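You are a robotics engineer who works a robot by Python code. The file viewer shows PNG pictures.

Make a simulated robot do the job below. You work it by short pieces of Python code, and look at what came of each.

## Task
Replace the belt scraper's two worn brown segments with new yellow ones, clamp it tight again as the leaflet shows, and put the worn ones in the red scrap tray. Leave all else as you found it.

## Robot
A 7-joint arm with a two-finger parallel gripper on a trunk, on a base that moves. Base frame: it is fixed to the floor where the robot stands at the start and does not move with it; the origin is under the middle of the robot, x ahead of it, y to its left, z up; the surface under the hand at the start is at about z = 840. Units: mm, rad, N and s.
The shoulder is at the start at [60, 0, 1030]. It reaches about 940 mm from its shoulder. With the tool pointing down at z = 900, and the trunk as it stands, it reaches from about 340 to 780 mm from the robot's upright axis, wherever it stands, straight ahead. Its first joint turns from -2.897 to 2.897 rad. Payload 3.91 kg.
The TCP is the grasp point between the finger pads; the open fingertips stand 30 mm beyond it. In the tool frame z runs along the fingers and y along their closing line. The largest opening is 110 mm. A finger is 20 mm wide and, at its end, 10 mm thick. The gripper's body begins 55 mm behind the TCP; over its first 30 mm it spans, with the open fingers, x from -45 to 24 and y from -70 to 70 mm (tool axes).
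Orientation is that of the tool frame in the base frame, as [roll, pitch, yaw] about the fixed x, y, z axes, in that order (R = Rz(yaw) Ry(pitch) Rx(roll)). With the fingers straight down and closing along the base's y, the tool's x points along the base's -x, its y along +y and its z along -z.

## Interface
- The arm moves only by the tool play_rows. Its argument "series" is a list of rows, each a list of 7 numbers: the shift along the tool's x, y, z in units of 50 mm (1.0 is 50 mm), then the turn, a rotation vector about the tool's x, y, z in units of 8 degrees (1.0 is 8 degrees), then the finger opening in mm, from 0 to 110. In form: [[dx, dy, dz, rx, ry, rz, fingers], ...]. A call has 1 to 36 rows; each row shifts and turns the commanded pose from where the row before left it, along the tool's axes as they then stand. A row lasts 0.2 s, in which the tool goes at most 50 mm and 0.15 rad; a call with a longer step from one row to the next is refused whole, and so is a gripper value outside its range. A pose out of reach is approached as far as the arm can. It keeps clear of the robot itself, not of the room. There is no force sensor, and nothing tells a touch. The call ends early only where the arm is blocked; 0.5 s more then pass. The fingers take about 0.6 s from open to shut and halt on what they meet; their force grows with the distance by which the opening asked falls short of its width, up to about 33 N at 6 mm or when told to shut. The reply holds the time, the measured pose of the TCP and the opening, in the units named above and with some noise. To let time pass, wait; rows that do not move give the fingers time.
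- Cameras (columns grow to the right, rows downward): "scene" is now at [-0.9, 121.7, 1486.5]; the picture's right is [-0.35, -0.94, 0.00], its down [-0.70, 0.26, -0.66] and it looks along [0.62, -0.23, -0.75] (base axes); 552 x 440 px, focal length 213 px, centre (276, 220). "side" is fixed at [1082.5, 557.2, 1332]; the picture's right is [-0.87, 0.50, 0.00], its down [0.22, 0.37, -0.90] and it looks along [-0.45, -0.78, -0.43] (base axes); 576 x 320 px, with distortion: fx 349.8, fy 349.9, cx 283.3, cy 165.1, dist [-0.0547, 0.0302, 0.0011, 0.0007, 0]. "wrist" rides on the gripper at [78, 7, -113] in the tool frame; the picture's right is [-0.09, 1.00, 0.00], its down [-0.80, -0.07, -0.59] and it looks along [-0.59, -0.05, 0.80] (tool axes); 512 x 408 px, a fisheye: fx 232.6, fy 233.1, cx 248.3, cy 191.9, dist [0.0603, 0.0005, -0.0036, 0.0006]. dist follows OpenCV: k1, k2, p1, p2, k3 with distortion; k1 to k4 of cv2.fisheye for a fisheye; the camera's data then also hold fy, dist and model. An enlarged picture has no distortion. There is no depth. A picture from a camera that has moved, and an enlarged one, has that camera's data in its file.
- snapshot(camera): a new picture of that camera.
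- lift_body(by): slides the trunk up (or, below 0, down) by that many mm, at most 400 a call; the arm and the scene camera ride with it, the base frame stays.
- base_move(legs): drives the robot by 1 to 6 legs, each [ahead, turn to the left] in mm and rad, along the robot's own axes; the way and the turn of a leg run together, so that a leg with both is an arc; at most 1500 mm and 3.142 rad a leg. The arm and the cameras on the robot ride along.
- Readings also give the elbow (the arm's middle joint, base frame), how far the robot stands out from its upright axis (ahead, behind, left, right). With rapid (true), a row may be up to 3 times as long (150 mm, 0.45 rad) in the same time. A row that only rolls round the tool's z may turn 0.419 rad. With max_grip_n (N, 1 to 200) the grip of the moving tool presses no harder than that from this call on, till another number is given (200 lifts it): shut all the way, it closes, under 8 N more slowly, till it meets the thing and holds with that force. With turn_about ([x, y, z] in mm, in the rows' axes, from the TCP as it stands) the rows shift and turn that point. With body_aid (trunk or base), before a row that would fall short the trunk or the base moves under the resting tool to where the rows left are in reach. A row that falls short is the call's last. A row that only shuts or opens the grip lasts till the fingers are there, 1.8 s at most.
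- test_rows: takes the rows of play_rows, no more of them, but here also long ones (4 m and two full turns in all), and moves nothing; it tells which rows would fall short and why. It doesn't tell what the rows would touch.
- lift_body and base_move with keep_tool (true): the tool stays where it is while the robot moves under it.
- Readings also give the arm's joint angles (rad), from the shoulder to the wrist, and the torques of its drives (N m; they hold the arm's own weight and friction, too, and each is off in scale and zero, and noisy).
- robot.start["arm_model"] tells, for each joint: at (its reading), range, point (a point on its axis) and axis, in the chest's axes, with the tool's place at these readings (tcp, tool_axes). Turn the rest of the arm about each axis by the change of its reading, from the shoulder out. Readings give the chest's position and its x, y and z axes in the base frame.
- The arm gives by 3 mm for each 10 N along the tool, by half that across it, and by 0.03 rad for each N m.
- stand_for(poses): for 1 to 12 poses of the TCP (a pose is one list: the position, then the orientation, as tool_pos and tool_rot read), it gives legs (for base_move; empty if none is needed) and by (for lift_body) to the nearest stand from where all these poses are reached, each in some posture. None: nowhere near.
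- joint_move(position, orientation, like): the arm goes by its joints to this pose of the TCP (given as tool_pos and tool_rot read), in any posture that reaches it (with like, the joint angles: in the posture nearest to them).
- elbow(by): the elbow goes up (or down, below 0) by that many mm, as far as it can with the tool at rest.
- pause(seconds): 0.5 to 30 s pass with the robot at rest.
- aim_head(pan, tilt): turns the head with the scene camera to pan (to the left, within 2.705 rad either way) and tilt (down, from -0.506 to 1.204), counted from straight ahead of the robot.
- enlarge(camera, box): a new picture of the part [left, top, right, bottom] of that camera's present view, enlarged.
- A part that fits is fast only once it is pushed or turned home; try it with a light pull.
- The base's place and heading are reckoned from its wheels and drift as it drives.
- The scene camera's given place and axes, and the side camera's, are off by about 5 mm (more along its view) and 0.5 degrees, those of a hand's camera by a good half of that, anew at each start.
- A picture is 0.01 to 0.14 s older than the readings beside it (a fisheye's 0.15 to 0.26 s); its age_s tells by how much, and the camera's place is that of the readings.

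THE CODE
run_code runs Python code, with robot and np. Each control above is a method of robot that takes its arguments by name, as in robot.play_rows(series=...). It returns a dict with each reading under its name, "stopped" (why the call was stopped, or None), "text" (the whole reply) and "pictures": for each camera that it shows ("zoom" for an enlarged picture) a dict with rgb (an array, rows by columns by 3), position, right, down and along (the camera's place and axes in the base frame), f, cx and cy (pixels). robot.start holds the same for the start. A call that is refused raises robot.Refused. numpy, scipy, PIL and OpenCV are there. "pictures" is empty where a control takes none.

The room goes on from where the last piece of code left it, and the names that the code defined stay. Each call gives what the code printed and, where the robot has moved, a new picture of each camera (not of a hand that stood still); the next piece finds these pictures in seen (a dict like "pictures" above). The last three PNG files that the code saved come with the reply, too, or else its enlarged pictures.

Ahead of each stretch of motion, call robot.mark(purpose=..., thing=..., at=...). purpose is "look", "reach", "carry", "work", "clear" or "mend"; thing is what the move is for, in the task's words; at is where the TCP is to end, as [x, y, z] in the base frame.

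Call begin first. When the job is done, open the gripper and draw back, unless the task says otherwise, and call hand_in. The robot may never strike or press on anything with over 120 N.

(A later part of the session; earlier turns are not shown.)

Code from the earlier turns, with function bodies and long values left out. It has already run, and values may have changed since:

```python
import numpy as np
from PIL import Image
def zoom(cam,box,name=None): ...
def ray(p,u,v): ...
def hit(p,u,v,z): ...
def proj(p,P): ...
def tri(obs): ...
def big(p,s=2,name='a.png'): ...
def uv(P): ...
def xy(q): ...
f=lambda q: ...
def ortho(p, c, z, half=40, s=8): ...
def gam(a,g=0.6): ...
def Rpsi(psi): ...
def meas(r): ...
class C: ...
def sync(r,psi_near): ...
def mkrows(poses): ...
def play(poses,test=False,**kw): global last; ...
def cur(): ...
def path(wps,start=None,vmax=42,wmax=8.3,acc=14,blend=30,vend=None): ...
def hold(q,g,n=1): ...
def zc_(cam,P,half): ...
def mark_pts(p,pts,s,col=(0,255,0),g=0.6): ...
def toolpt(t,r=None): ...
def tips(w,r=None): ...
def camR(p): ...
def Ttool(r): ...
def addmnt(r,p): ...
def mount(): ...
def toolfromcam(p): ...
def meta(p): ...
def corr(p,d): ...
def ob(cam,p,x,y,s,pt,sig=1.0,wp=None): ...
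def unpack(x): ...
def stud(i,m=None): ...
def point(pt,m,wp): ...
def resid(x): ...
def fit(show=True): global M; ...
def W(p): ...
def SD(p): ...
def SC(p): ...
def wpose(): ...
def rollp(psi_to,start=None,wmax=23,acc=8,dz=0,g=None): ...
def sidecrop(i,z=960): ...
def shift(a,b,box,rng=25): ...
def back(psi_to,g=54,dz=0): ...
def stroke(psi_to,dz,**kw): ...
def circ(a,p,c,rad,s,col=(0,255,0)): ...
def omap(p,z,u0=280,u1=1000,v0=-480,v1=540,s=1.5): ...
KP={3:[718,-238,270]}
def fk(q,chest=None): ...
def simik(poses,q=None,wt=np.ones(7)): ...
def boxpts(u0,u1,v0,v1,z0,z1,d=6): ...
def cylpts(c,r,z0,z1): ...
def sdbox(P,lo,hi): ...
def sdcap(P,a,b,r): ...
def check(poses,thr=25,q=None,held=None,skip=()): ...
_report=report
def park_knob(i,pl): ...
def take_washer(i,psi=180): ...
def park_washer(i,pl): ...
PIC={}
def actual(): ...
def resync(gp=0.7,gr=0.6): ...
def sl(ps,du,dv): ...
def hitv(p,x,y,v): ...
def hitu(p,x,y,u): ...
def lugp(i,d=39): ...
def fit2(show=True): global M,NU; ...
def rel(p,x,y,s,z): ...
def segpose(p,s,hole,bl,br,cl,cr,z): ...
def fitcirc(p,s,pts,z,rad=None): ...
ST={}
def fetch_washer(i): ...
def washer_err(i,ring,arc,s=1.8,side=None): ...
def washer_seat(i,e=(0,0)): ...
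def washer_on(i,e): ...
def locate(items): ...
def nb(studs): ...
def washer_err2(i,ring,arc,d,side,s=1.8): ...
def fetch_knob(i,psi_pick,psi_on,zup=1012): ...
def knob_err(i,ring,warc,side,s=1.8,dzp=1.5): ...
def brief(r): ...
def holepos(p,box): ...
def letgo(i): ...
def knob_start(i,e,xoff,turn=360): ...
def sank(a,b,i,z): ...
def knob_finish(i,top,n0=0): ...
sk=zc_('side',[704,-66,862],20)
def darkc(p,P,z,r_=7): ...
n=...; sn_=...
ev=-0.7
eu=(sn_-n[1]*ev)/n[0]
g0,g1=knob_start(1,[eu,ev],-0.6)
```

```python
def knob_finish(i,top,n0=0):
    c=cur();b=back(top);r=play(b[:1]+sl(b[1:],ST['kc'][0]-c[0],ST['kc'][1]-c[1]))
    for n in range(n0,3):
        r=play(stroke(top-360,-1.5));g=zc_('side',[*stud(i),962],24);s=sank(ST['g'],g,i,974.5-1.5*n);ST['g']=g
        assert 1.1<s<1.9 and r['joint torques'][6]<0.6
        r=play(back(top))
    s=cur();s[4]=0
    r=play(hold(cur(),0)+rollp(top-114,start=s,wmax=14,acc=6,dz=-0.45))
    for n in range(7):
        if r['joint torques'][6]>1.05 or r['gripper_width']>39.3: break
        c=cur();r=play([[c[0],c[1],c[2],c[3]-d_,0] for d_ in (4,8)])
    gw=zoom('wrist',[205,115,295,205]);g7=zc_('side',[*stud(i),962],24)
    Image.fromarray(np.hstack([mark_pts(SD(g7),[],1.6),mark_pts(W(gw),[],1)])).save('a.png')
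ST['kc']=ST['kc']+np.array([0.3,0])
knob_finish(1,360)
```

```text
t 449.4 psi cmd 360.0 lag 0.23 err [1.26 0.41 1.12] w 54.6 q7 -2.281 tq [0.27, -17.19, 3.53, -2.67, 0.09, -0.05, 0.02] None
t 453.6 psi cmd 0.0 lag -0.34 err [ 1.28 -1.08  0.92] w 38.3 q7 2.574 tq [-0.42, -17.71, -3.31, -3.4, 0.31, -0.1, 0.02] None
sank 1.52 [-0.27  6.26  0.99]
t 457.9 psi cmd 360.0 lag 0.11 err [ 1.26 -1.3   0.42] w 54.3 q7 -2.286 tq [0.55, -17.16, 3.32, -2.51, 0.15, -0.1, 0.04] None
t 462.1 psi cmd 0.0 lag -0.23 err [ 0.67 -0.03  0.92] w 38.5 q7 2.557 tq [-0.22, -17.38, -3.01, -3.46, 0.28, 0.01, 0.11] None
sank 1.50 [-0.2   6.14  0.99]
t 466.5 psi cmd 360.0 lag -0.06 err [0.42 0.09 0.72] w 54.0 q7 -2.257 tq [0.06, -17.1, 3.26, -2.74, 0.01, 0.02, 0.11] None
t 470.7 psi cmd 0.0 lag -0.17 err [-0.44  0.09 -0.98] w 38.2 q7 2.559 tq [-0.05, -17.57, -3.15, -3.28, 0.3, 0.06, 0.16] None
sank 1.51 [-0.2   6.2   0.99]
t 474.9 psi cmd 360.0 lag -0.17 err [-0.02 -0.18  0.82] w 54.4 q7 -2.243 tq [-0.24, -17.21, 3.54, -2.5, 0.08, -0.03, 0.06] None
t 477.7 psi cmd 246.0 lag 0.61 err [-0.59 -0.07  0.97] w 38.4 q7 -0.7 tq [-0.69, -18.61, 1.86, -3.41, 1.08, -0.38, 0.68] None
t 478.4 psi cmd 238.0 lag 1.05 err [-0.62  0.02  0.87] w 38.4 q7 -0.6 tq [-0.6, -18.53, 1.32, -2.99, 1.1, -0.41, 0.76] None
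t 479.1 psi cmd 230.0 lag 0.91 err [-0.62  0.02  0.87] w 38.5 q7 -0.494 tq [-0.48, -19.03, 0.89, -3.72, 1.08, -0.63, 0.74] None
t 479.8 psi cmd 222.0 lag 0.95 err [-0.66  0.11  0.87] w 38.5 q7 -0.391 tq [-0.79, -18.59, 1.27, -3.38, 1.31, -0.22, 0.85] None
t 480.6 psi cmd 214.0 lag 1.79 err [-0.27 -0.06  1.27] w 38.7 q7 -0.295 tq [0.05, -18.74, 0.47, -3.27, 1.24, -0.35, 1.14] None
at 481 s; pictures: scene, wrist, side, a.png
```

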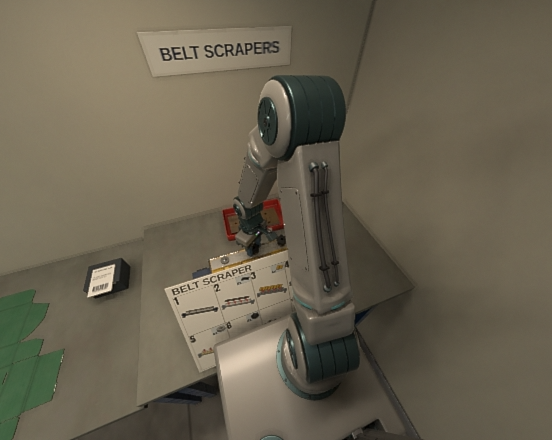

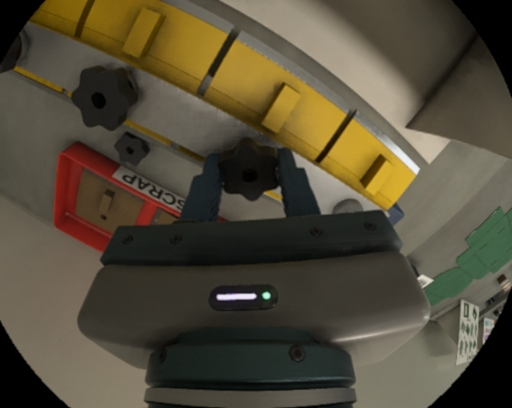

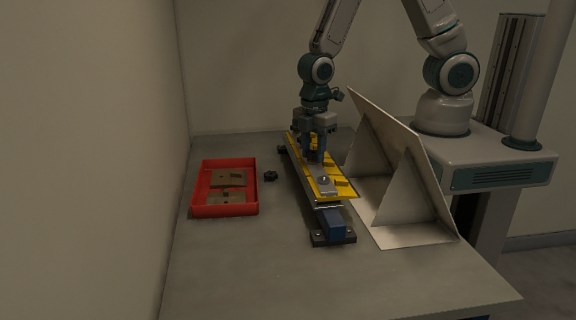

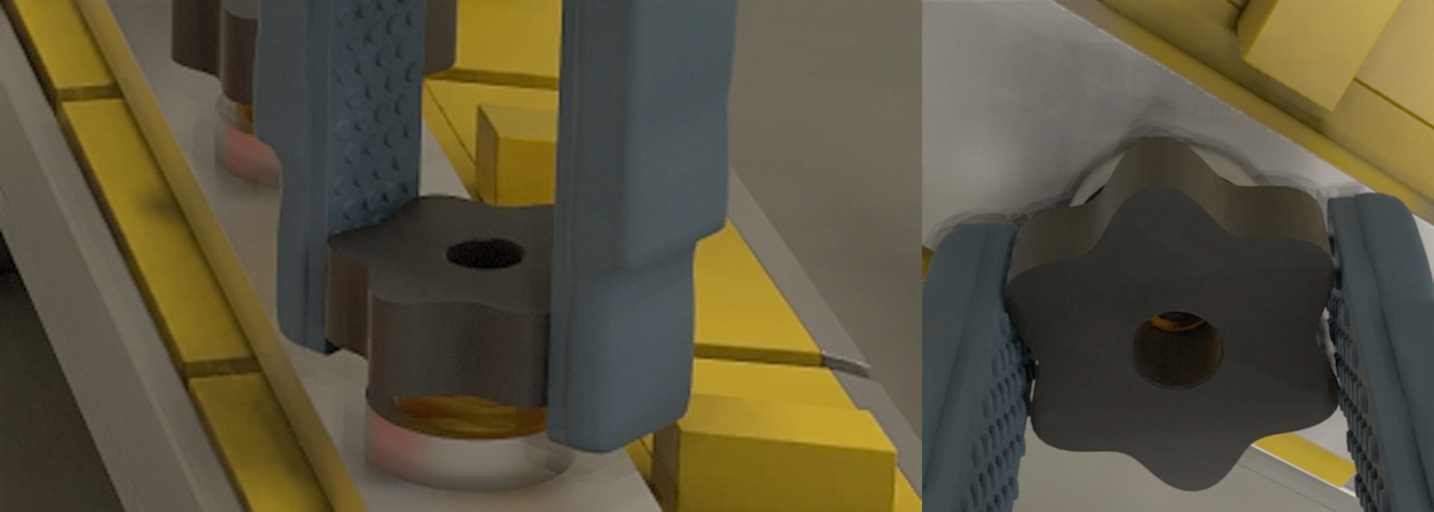

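```python
letgo(1);report=_report
fetch_knob(0,338,372,zup=1020)
check(rollp(12,start=cur()),thr=25)
```

```text
t 481.1 psi cmd 214.0 lag -0.05 err [-0.12  0.1   1.07] w 53.9 q7 -0.274 tq [-0.16, -19.13, 0.33, -3.31, 0.17, -0.09, 0.07] None
   resync dp [-0.21  0.3   1.09] drot [ 0.08  0.19 -0.04]
rows 22 close: fing-knob_on1 5@0, hand-scraper 13@21, fing-wash_on1 15@0, fing-bar 18@0, fing-lug1 18@0, fing-tray 19@20, fing-stud1 22@0, fing-knob_on2 25@10
  q end [ 0.58  0.94  0.54  1.89 -0.88  0.57 -2.2 ] limit margin [2.17 1.12 1.86 0.29 1.98 1.23 0.78] elbow end [ 512.13 -119.06 1362.27]
t 486.4 meas [704.71 -32.64 874.9 ] psi 337.71 err [ 0.11  0.36 -0.4 ] tilt [-0.03 -0.08] w 38.3 stop None
   q [0.571, 0.939, 0.532, 1.887, -0.873, 0.565, -2.201] tq [0.12, -25.31, 3.09, -3.06, 0.08, -0.03, 0.02] elbow [ 511.43 -116.16 1363.9 ] chest z 1164.6
   resync dp [ 0.3   0.47 -0.99] drot [-0.05  0.04 -0.32]
rows 13 close: held-stud0 3@12, held-wash_on0 11@12, held-knob_on1 14@7, hand-scraper 15@0, fing-stud0 16@12, held-tray 17@0, held-lug0 17@12, fing-wash_on0 17@12, held-bar 19@12, fing-knob_on1 21@8, fing-tray 21@0, fing-bar 24@12
  q end [ 0.35  0.64  0.87  2.19 -0.82  0.68 -2.25] limit margin [2.14 1.13 1.64 0.38 1.99 1.22 0.57] elbow end [ 471.    -14.79 1454.05]
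t 489.3 meas [605.94 186.87 993.  ] psi 371.92 err [ 1.    0.14 -0.3 ] tilt [-0.1   0.19] w 38.3 stop None
   q [0.361, 0.651, 0.88, 2.182, -0.824, 0.686, -2.248] tq [-0.08, -18.98, 3.52, -3.14, -0.05, -0.1, 0.13] elbow [ 471.06  -20.54 1452.2 ] chest z 1164.4
   campose [604.69 187.27 992.5 ] psi 371.83 err [-0.25  0.54 -0.8 ] tilt [-0.    0.21] cam [ 681.89  196.17 1105.9 ]
rows 18 close: fing-stud0 8@0, fing-wash_on0 16@0, cam-leaflet 23@8, fing-bar 24@0
  q end [-0.94  0.56 -0.69  2.19  0.64  0.6   2.71] limit margin [1.92 1.43 1.72 0.38 2.07 1.34 0.29] elbow end [ 382.53  213.22 1469.96]
at 489 s; pictures: scene, wrist, side, a.png, b.png
```

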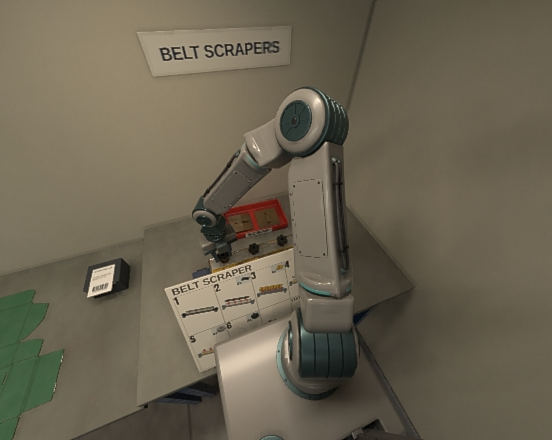

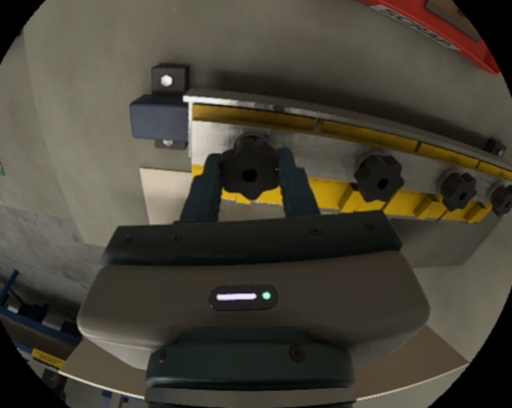

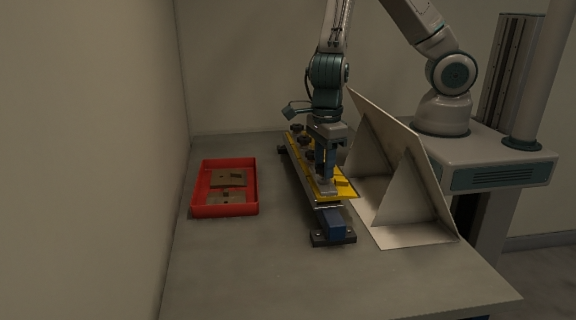

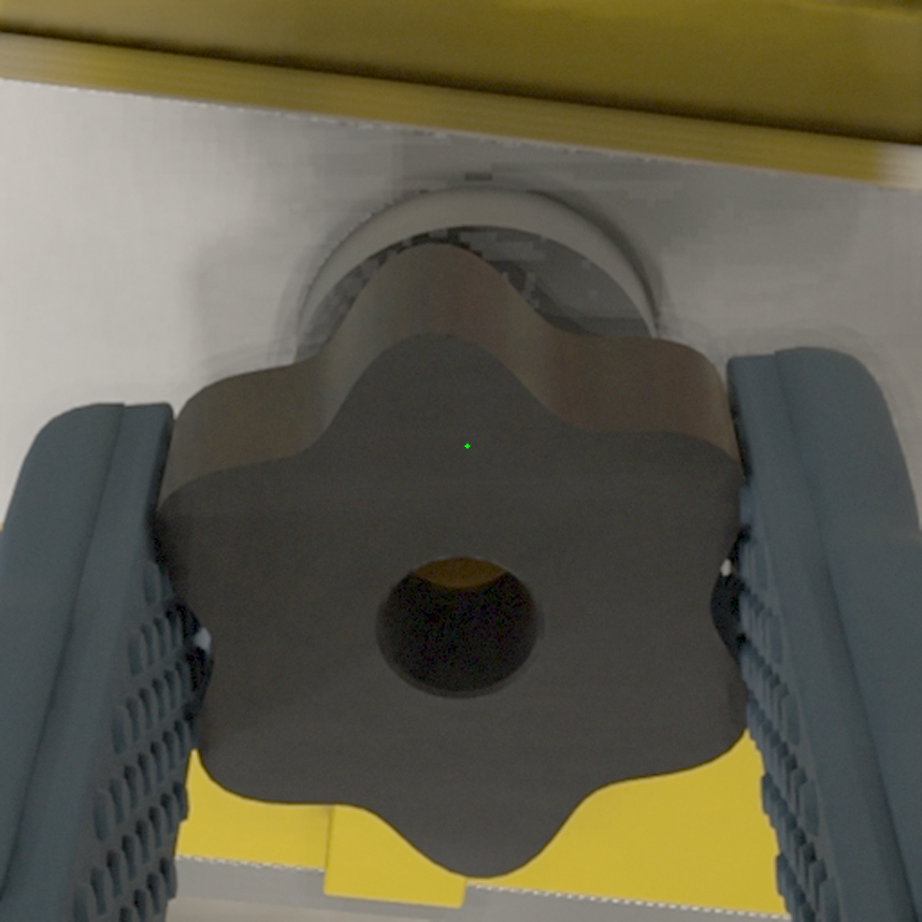

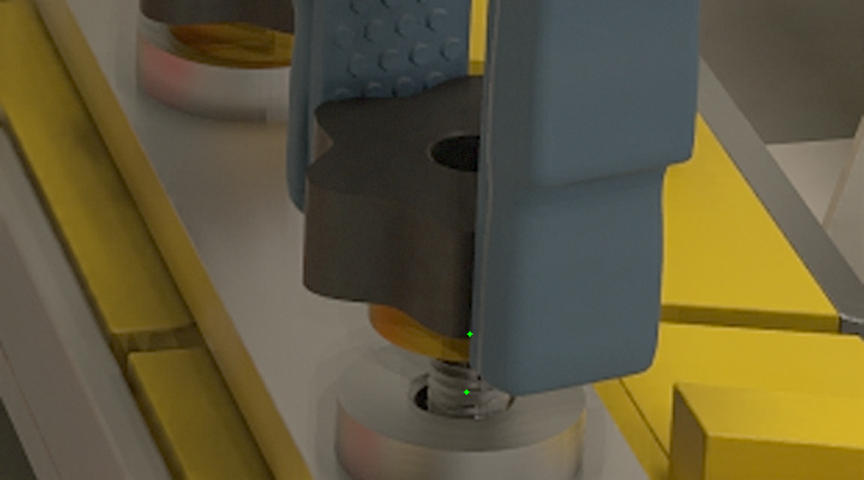

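```python
e,n,sn_,ex,ey=knob_err(0,[(376,627),(542,627),(459,556),(459,698)],[(297,355),(315,308),(372,254),(478,226),(575,250),(630,295),(654,335)],((429,522,152),(428,510,385)))
ev=-1.2;eu=(0.5*(sn_+e@n)-n[1]*ev)/n[0];print(eu,ev)
assert abs(eu)<2
report=brief
g0,g1=knob_start(0,[eu,ev],-0.5)
sank(g0,g1,0,976)
```

```text
knob [-0.37 -0.02  5.7 ] washer [-0.84 -1.52  5.  ] e [-0.48 -1.5 ] tool -0.7768693965660167 1.365420080431784 along side normal: wrist -0.016014450194066752 side -0.8550441900016245 reading [-0.02 -0.31]
-0.8236761728413475 -1.2
t 490.3 psi cmd 372.0 lag -0.08 err [1.02 0.62 1.05] w 38.7 q7 -2.241 tq [0.04, -16.95, 2.64, -2.29, 0.02, 0.27, 0.13] None
t 494.9 psi cmd 12.0 lag 0.09 err [ 0.71 -0.25  1.15] w 38.1 q7 2.656 tq [0.36, -16.2, -3.81, -2.37, -0.19, 0.08, 0.1] None
sank 2.20 [-0.08 10.    0.99]
at 495 s; pictures: scene, wrist, side, a.png
```

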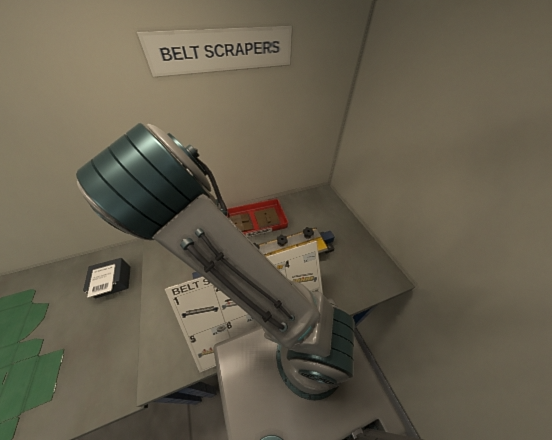

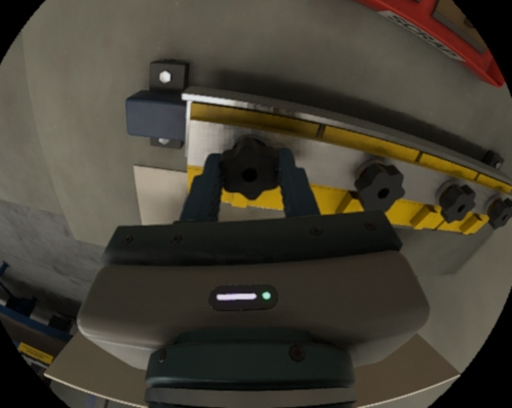

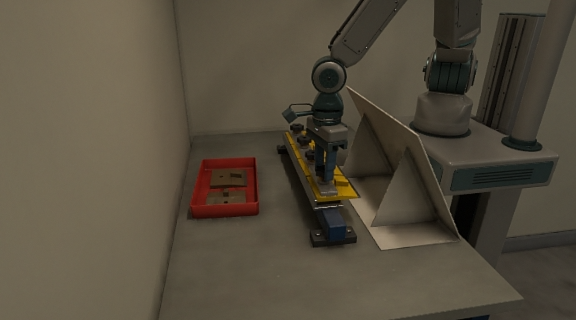

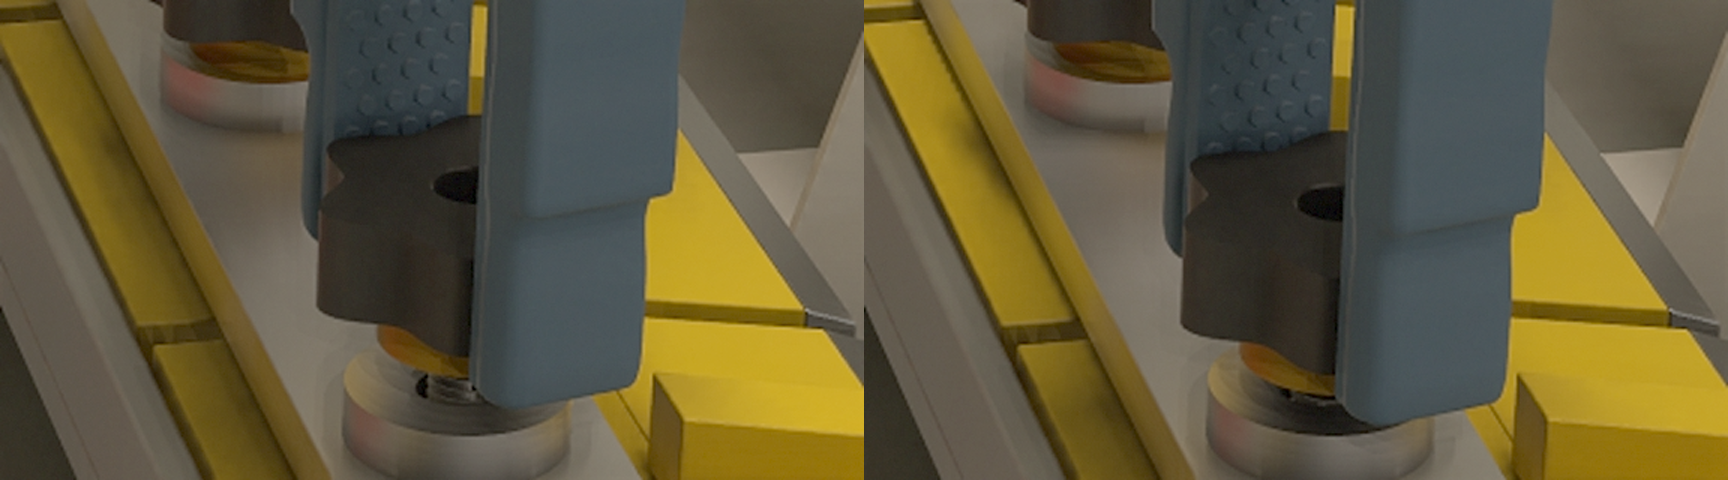

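```python
ST['kc']=ST['kc']+np.array([0.2,0.3])
knob_finish(0,372)
```

```text
t 499.1 psi cmd 372.0 lag 0.26 err [ 0.76 -2.67  0.65] w 54.3 q7 -2.246 tq [-0.05, -18.35, 3.41, -2.88, 0.06, -0.12, 0.12] None
t 503.4 psi cmd 12.0 lag -0.25 err [ 1.52 -0.14 -0.65] w 38.1 q7 2.663 tq [0.09, -18.7, -3.46, -4.08, 0.37, -0.57, 0.09] None
sank -1.60 [-0.02 -7.26  1.  ]
Traceback (most recent call last):
  File "code89", line 3, in <module>
    knob_finish(0,372)
    ~~~~~~~~~~~^^^^^^^
  File "code86", line 6, in knob_finish
    assert 1.1<s<1.9 and r['joint torques'][6]<0.6
           ^^^^^^^^^^^^^^^^^^^^^^^^^^^^^^^^^^^^^^^
AssertionError
at 503 s; pictures: scene, wrist, side, 617_zoom.png
```

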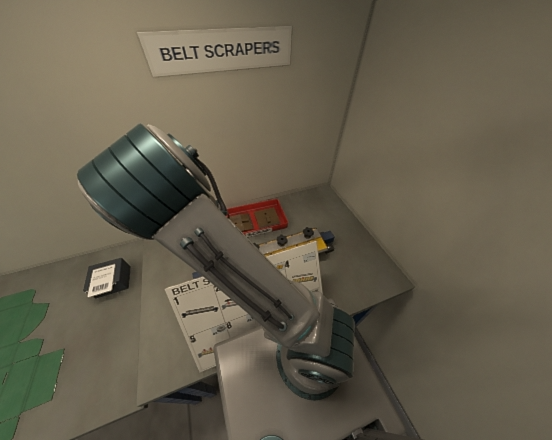

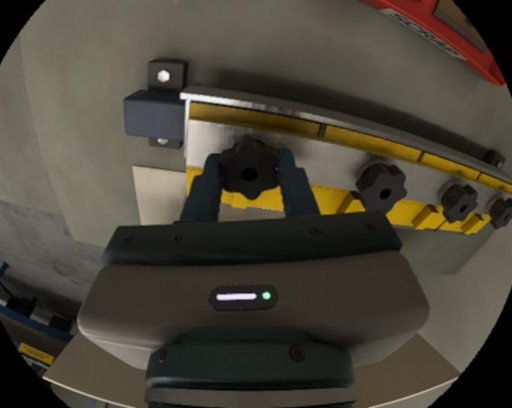

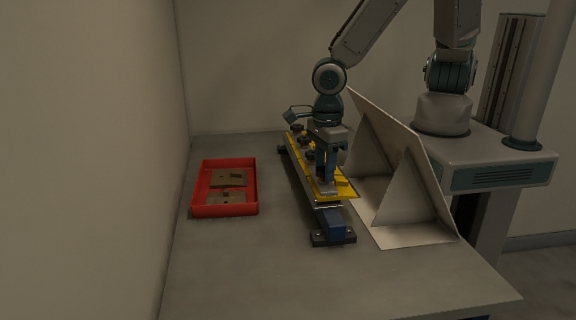

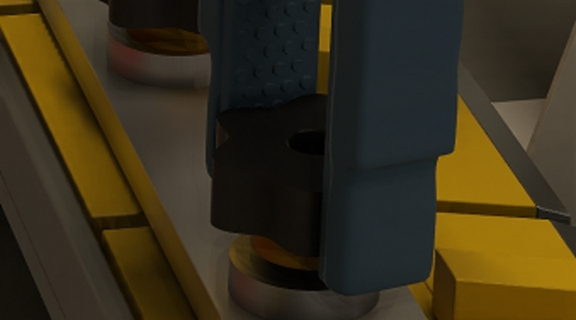

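```python
import inspect
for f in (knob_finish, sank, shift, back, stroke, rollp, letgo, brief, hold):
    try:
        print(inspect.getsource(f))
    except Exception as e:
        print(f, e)
print(type(g0), type(g1), type(ST['g']))
print(cur())
```

```text
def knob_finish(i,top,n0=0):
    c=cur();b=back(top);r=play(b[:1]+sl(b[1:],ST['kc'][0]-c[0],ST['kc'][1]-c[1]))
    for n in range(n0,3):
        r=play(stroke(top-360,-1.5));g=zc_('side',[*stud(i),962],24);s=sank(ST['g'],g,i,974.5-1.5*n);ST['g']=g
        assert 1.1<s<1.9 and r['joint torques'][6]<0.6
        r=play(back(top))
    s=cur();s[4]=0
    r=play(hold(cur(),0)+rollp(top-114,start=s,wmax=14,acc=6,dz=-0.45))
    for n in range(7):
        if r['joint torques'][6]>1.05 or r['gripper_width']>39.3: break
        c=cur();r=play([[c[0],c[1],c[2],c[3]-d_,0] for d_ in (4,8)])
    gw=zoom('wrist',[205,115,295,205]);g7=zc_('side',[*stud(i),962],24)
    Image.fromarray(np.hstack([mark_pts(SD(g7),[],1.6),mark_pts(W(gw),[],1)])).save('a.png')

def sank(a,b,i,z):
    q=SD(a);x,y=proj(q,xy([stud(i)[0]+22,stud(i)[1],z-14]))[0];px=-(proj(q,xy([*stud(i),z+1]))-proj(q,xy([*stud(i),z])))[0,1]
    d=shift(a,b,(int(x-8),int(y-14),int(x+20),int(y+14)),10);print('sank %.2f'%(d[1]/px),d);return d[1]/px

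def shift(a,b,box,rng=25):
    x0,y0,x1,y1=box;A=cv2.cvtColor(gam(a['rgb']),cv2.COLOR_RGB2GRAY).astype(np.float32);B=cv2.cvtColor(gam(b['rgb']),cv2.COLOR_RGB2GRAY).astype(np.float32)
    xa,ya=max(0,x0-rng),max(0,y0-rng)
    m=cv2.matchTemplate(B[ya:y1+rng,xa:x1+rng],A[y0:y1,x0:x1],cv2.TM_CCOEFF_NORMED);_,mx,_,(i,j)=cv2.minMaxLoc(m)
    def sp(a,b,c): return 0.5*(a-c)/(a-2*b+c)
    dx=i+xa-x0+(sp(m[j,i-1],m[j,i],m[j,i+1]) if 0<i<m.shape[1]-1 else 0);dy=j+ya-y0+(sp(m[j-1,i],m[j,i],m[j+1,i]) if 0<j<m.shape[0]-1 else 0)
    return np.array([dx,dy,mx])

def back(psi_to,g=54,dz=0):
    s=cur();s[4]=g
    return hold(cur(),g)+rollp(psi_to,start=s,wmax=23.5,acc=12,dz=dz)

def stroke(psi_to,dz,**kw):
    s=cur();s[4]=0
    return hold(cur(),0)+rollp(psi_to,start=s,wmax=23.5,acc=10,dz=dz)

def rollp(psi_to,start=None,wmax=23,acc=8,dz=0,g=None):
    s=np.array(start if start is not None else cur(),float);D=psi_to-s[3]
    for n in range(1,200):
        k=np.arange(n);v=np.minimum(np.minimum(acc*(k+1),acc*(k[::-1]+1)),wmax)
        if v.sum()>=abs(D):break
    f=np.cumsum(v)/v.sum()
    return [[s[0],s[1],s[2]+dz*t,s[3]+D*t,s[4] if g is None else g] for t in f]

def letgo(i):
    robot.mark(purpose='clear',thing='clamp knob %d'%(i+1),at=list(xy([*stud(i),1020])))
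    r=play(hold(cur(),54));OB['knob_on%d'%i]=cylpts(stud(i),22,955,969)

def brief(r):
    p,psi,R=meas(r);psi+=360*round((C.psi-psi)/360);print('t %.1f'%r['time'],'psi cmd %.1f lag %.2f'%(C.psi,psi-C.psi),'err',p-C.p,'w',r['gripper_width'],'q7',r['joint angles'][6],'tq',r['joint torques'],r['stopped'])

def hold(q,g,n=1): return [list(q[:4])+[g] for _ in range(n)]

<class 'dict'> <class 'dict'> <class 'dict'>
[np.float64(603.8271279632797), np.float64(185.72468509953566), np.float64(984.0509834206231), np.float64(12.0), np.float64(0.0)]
at 503 s; pictures: none, as the robot has not moved
```

```python
for box in [(280,118,322,150),(240,100,360,160),(200,150,330,200)]:
    print(box,shift(g0,g1,box,20),shift(g1,ST['g'],box,12))
im=np.hstack([gam(g['rgb']) for g in (g0,g1,ST['g'])]);print(im.shape,im.dtype)
Image.fromarray(im.astype(np.uint8)).save('a.png')
print(ST.keys(),ST['kc'])
```

```text
(280, 118, 322, 150) [ 1.1  11.88  0.96] [4.72 7.06 0.85]
(240, 100, 360, 160) [ 1.19 11.63  0.98] [4.69 7.02 0.97]
(200, 150, 330, 200) [ 0.29 12.02  0.98] [0.67 4.58 0.89]
(320, 1728, 3) uint8
dict_keys(['zg', 'w0', 'w', 's', 'off', 'w1', 'kc', 'g']) [603.83 185.72]
at 503 s; pictures: a.png
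```

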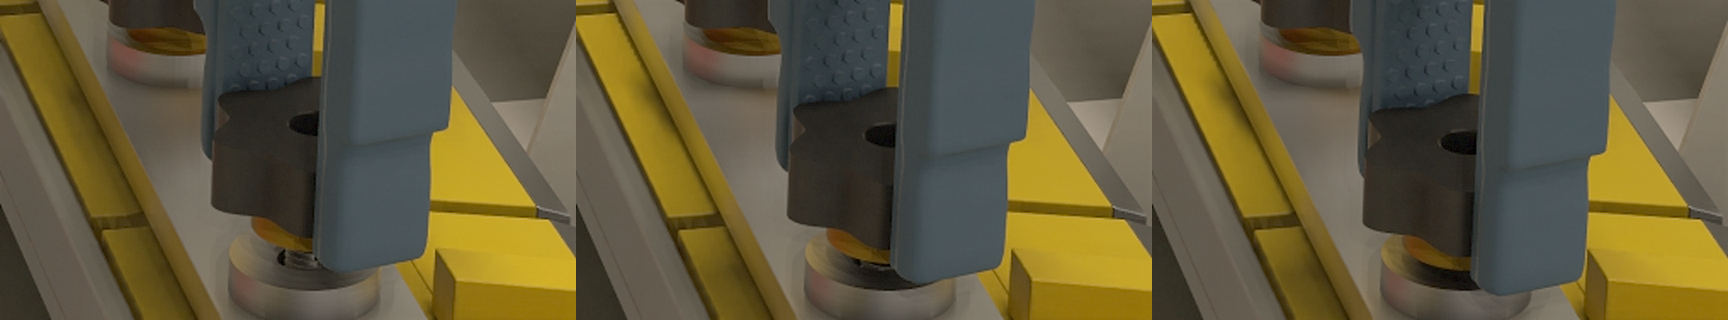

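```python
q=SD(g1);px=-(proj(q,xy([*stud(0),971]))-proj(q,xy([*stud(0),970])))[0,1];print(px)
for box in [(205,160,270,235),(205,190,260,235)]:
    print(box,shift(g0,g1,box,20)/[1,px,1],shift(g1,ST['g'],box,14)/[1,px,1])
```

```text
4.527481450323393
(205, 160, 270, 235) [0.16 2.59 0.99] [-0.19  1.5   0.97]
(205, 190, 260, 235) [0.14 2.59 0.99] [-0.46  1.53  0.99]
at 503 s; pictures: none, as the robot has not moved
```

```python
def sank2(a,b):
    d=shift(a,b,(205,190,260,245),14);print('sank %.2f'%(d[1]/px),d);return d[1]/px
robot.mark(purpose='work',thing='screw clamp knob 1 down',at=list(xy([*stud(0),980.6])))
for n in range(2):
    r=play(back(372))
    r=play(stroke(12,-1.5));g=zc_('side',[*stud(0),962],24);s=sank2(ST['g'],g);ST['g']=g
    if not(1.1<s<1.9 and r['joint torques'][6]<0.6): break
Image.fromarray(gam(g['rgb']).astype(np.uint8)).save('a.png')
print(n,cur())
```

```text
t 507.7 psi cmd 372.0 lag 0.15 err [ 0.19 -0.   -0.25] w 54.3 q7 -2.232 tq [-0.38, -18.51, 3.79, -3.25, 0.02, -0.05, 0.05] None
t 511.9 psi cmd 12.0 lag -0.31 err [1.33 0.96 0.65] w 38.4 q7 2.651 tq [0.65, -17.78, -4.31, -2.53, -0.14, 0.03, 0.05] None
sank 1.54 [-0.02  6.98  0.99]
t 516.1 psi cmd 372.0 lag 0.15 err [ 1.69 -0.29 -0.55] w 54.2 q7 -2.227 tq [0.15, -18.54, 3.2, -2.96, 0.15, -0.14, 0.08] None
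t 520.3 psi cmd 12.0 lag -0.37 err [ 0.13 -0.13 -1.05] w 38.5 q7 2.655 tq [0.5, -17.83, -4.0, -2.41, -0.24, -0.1, 0.11] None
sank 1.55 [-0.44  7.    0.98]
1 [np.float64(603.8271279632797), np.float64(185.72468509953566), np.float64(981.0509834206231), np.float64(12.0), np.float64(0.0)]
at 520 s; pictures: scene, wrist, side, a.png
```

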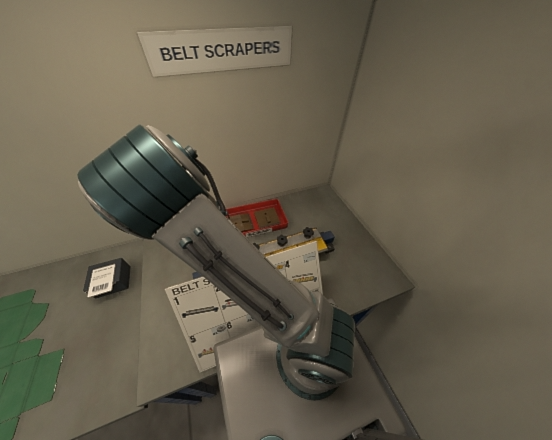

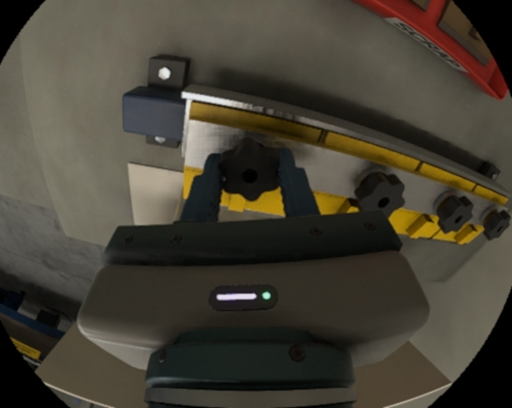

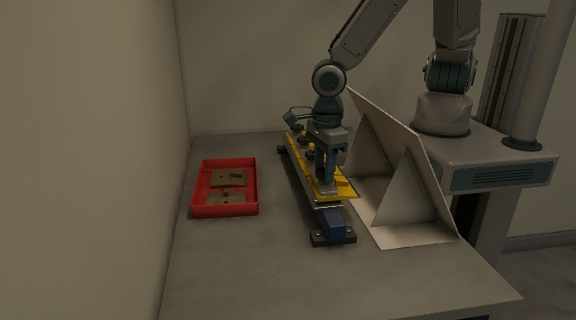

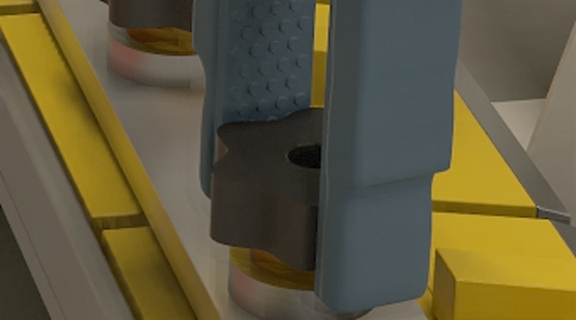

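```python
r=play(back(372))
s=cur();s[4]=0
r=play(hold(cur(),0)+rollp(372-114,start=s,wmax=14,acc=6,dz=-0.45))
for n in range(7):
    if r['joint torques'][6]>1.05 or r['gripper_width']>39.3: break
    c=cur();r=play([[c[0],c[1],c[2],c[3]-d_,0] for d_ in (4,8)])
gw=zoom('wrist',[205,115,295,205]);g7=zc_('side',[*stud(0),962],24)
Image.fromarray(np.hstack([mark_pts(SD(g7),[],1.6),mark_pts(W(gw),[],1)])).save('a.png')
```

```text
t 524.6 psi cmd 372.0 lag 0.09 err [ 0.24 -1.27 -1.05] w 54.2 q7 -2.217 tq [0.3, -18.21, 3.86, -2.61, 0.01, -0.14, 0.04] None
t 527.4 psi cmd 258.0 lag 0.64 err [ 1.02 -0.22 -1.2 ] w 38.3 q7 -0.641 tq [0.35, -19.35, -0.25, -2.56, 0.62, 0.4, 0.57] None
t 528.1 psi cmd 250.0 lag 0.91 err [ 1.11 -0.19 -1.2 ] w 38.3 q7 -0.538 tq [0.28, -19.26, -0.52, -2.38, 0.66, 0.35, 0.6] None
t 528.8 psi cmd 242.0 lag 0.60 err [ 1.18 -0.38 -1.3 ] w 38.3 q7 -0.433 tq [1.27, -17.79, -0.76, -2.16, 0.58, 0.79, 0.61] None
t 529.5 psi cmd 234.0 lag 0.87 err [ 1.18 -0.38 -1.3 ] w 38.3 q7 -0.33 tq [1.42, -19.91, -1.25, -2.08, 0.5, 0.52, 0.71] None
t 530.2 psi cmd 226.0 lag 1.25 err [ 1.31 -0.43 -1.3 ] w 38.3 q7 -0.227 tq [0.87, -20.52, -0.75, -2.79, 0.57, 0.4, 0.79] None
t 530.9 psi cmd 218.0 lag 1.00 err [ 1.31 -0.43 -1.3 ] w 38.2 q7 -0.12 tq [0.9, -19.41, -0.99, -3.22, 0.75, 0.59, 0.82] None
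t 531.6 psi cmd 210.0 lag 1.15 err [ 1.25 -0.56 -1.3 ] w 38.2 q7 -0.017 tq [0.83, -18.94, -1.14, -2.85, 0.73, 0.45, 0.85] None
t 532.3 psi cmd 202.0 lag 1.35 err [ 1.2  -0.69 -1.4 ] w 38.5 q7 0.087 tq [1.3, -19.17, -1.37, -2.54, 0.89, 0.19, 1.04] None
at 532 s; pictures: scene, wrist, side, a.png
```

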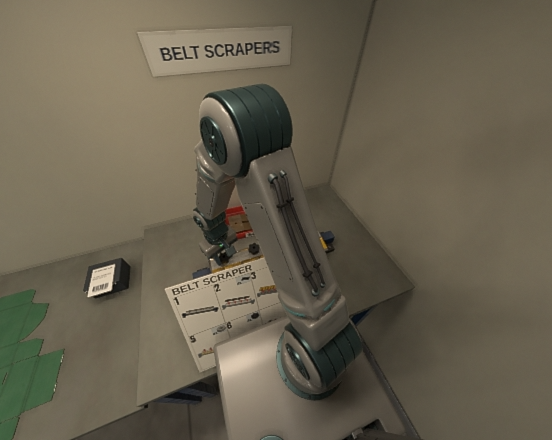

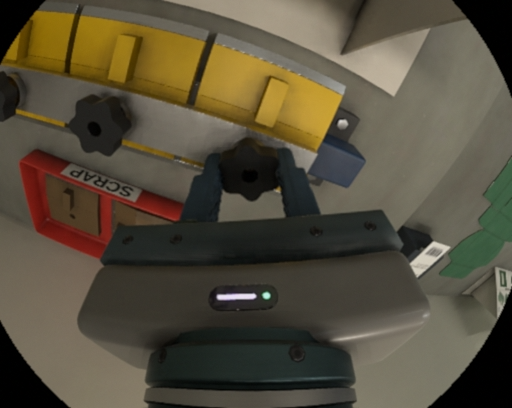

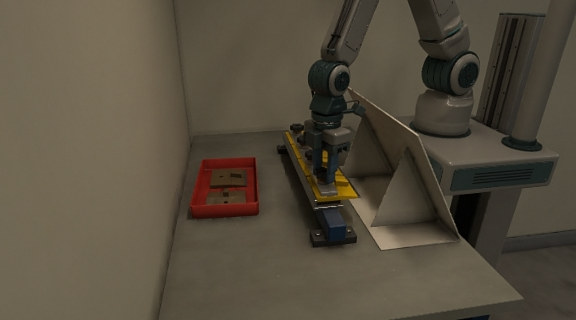

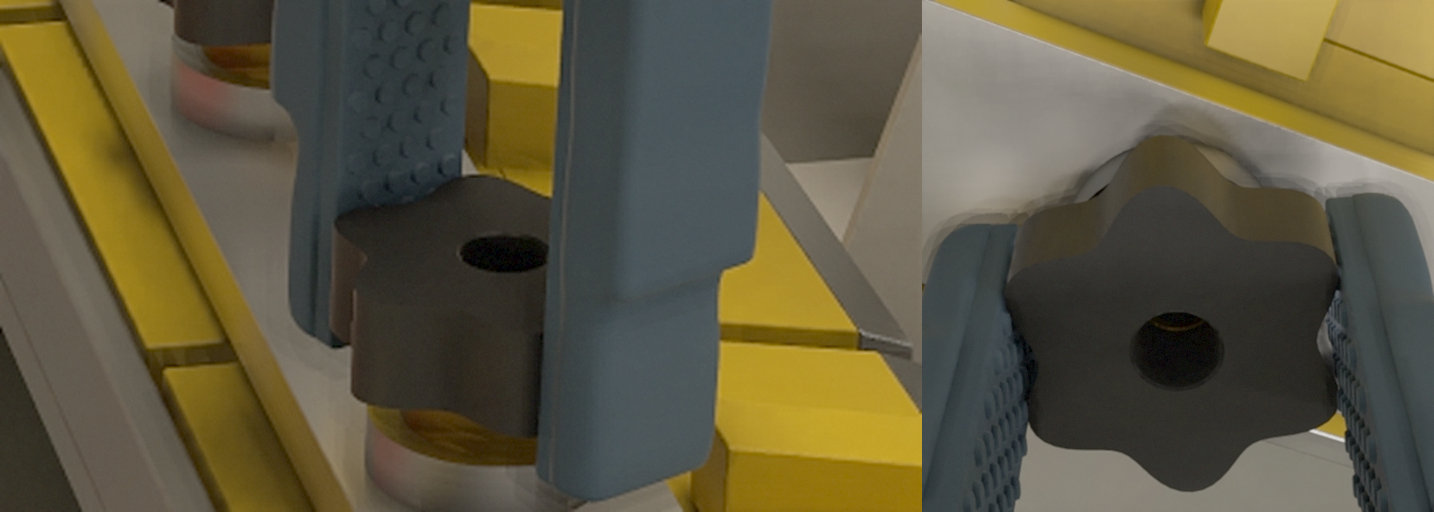

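```python
c=cur();r=play([[c[0],c[1],c[2],c[3]-d_,0] for d_ in (3,6)])
gw2=zoom('wrist',[205,115,295,205]);g8=zc_('side',[*stud(0),962],24)
Image.fromarray(np.hstack([mark_pts(SD(g8),[],1.6),mark_pts(W(gw2),[],1)])).save('a.png')
```

```text
t 533.1 psi cmd 196.0 lag 1.73 err [-1.2   0.01  0.7 ] w 39.8 q7 0.159 tq [0.98, -20.59, -1.31, -4.37, 0.94, -0.17, 1.26] None
at 533 s; pictures: scene, wrist, side, a.png
```

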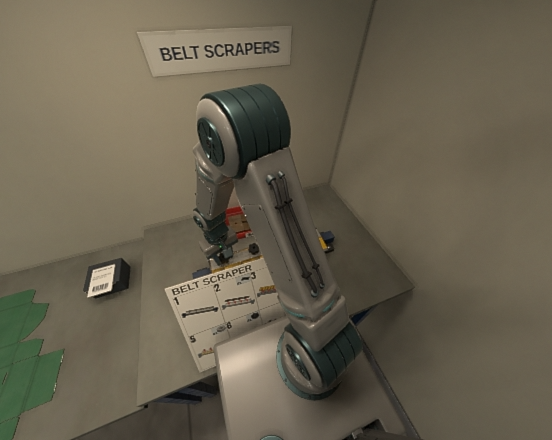

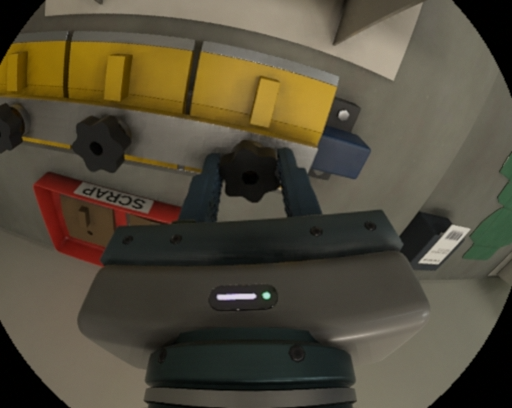

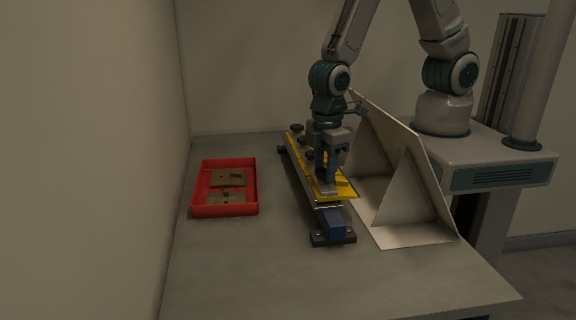

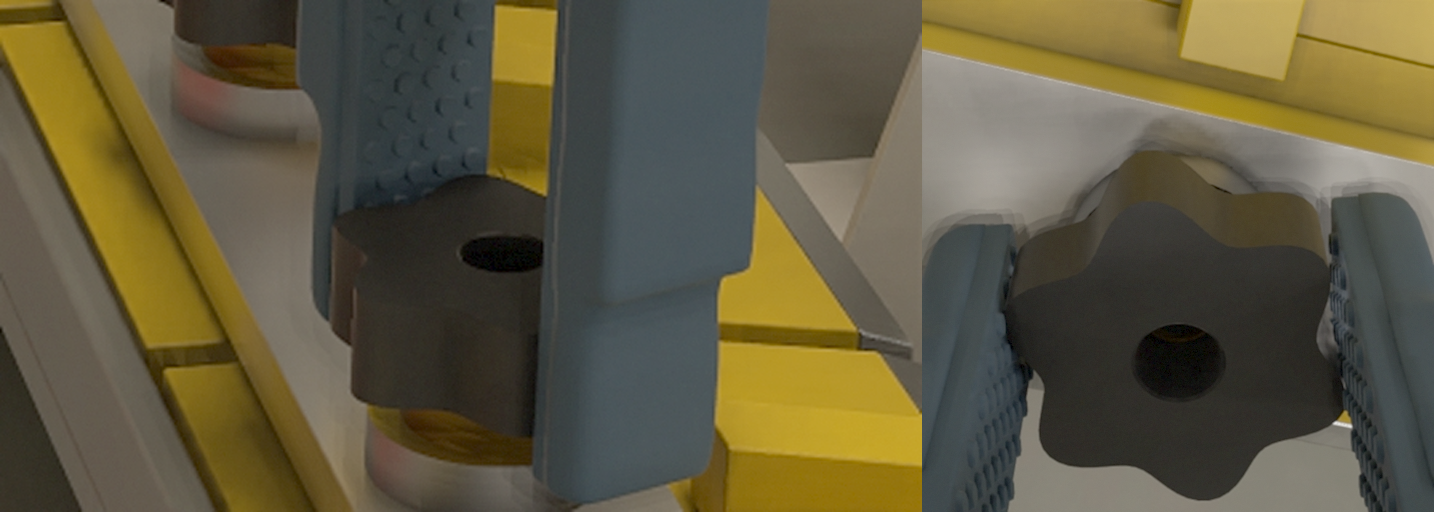

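View /leaf.png

```text
The path /leaf.png does not exist. Please provide a valid path.
```

```python
im=Image.open('leaf.png');print(im.size);im.thumbnail((1900,1400));im.save('b.png')
c=cur();s=list(c);s[4]=54
ps=hold(c,54)+path([[c[0],c[1],1060,c[3],60],[690,c[1],1150,c[3],90]],start=s,blend=40)
qs=check(ps,thr=40)
```

```text
(1656, 1320)
rows 9 close: fing-bar 12@0, fing-wash_on0 12@0, fing-lug0 20@0, fing-stud0 21@0, fing-scraper 22@0, cam-leaflet 22@0
  q end [-0.2   0.35  0.13  1.78 -0.05  1.01  0.06] limit margin [2.59 1.57 2.43 0.37 2.76 0.99 2.82] elbow end [ 390.8    80.92 1508.28]
at 533 s; pictures: b.png
```

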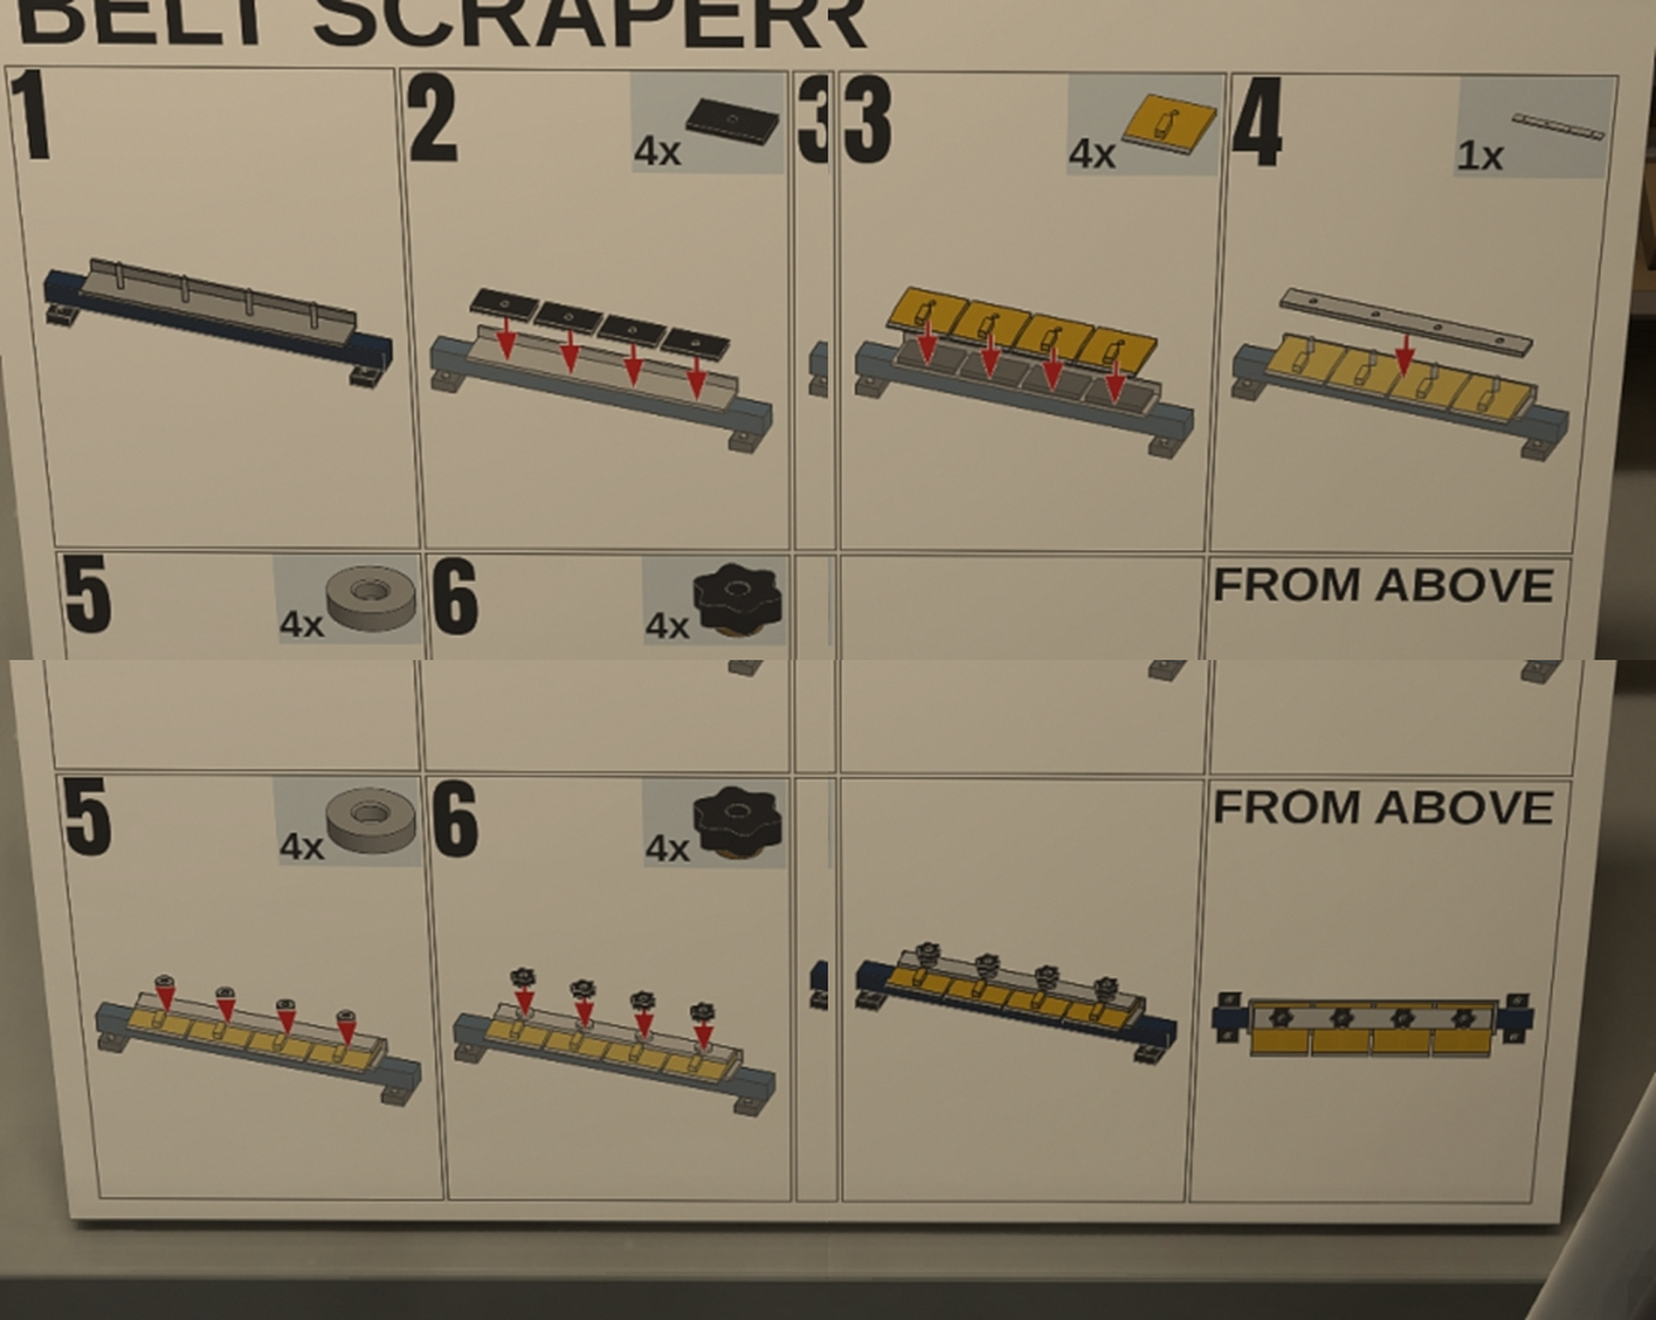

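```python
c=cur();end=[670,c[1],1150,c[3],100]
robot.mark(purpose='clear',thing='clamp knob 1',at=list(xy(end[:3])))
s=list(c);s[4]=56
ps=hold(c,56)+path([[c[0],c[1],1070,c[3],66],end],start=s,blend=40)
r=play(ps)
a1=zoom('side',[265,110,375,250]);a2=zoom('side',[180,145,275,225])
print(a1['rgb'].shape,a2['rgb'].shape)
Image.fromarray(gam(a1['rgb']).astype(np.uint8)).resize((a1['rgb'].shape[1]*2,a1['rgb'].shape[0]*2),Image.LANCZOS).save('a.png')
Image.fromarray(gam(a2['rgb']).astype(np.uint8)).resize((a2['rgb'].shape[1]*2,a2['rgb'].shape[0]*2),Image.LANCZOS).save('b.png')
```

```text
t 535.8 psi cmd 196.0 lag -0.22 err [-0.01 -0.84  0.2 ] w 100.0 q7 0.075 tq [-0.04, -19.47, 0.23, -5.0, 0.03, 0.02, 0.03] None
(320, 576, 3) (320, 576, 3)
at 536 s; pictures: scene, wrist, side, a.png, b.png
```

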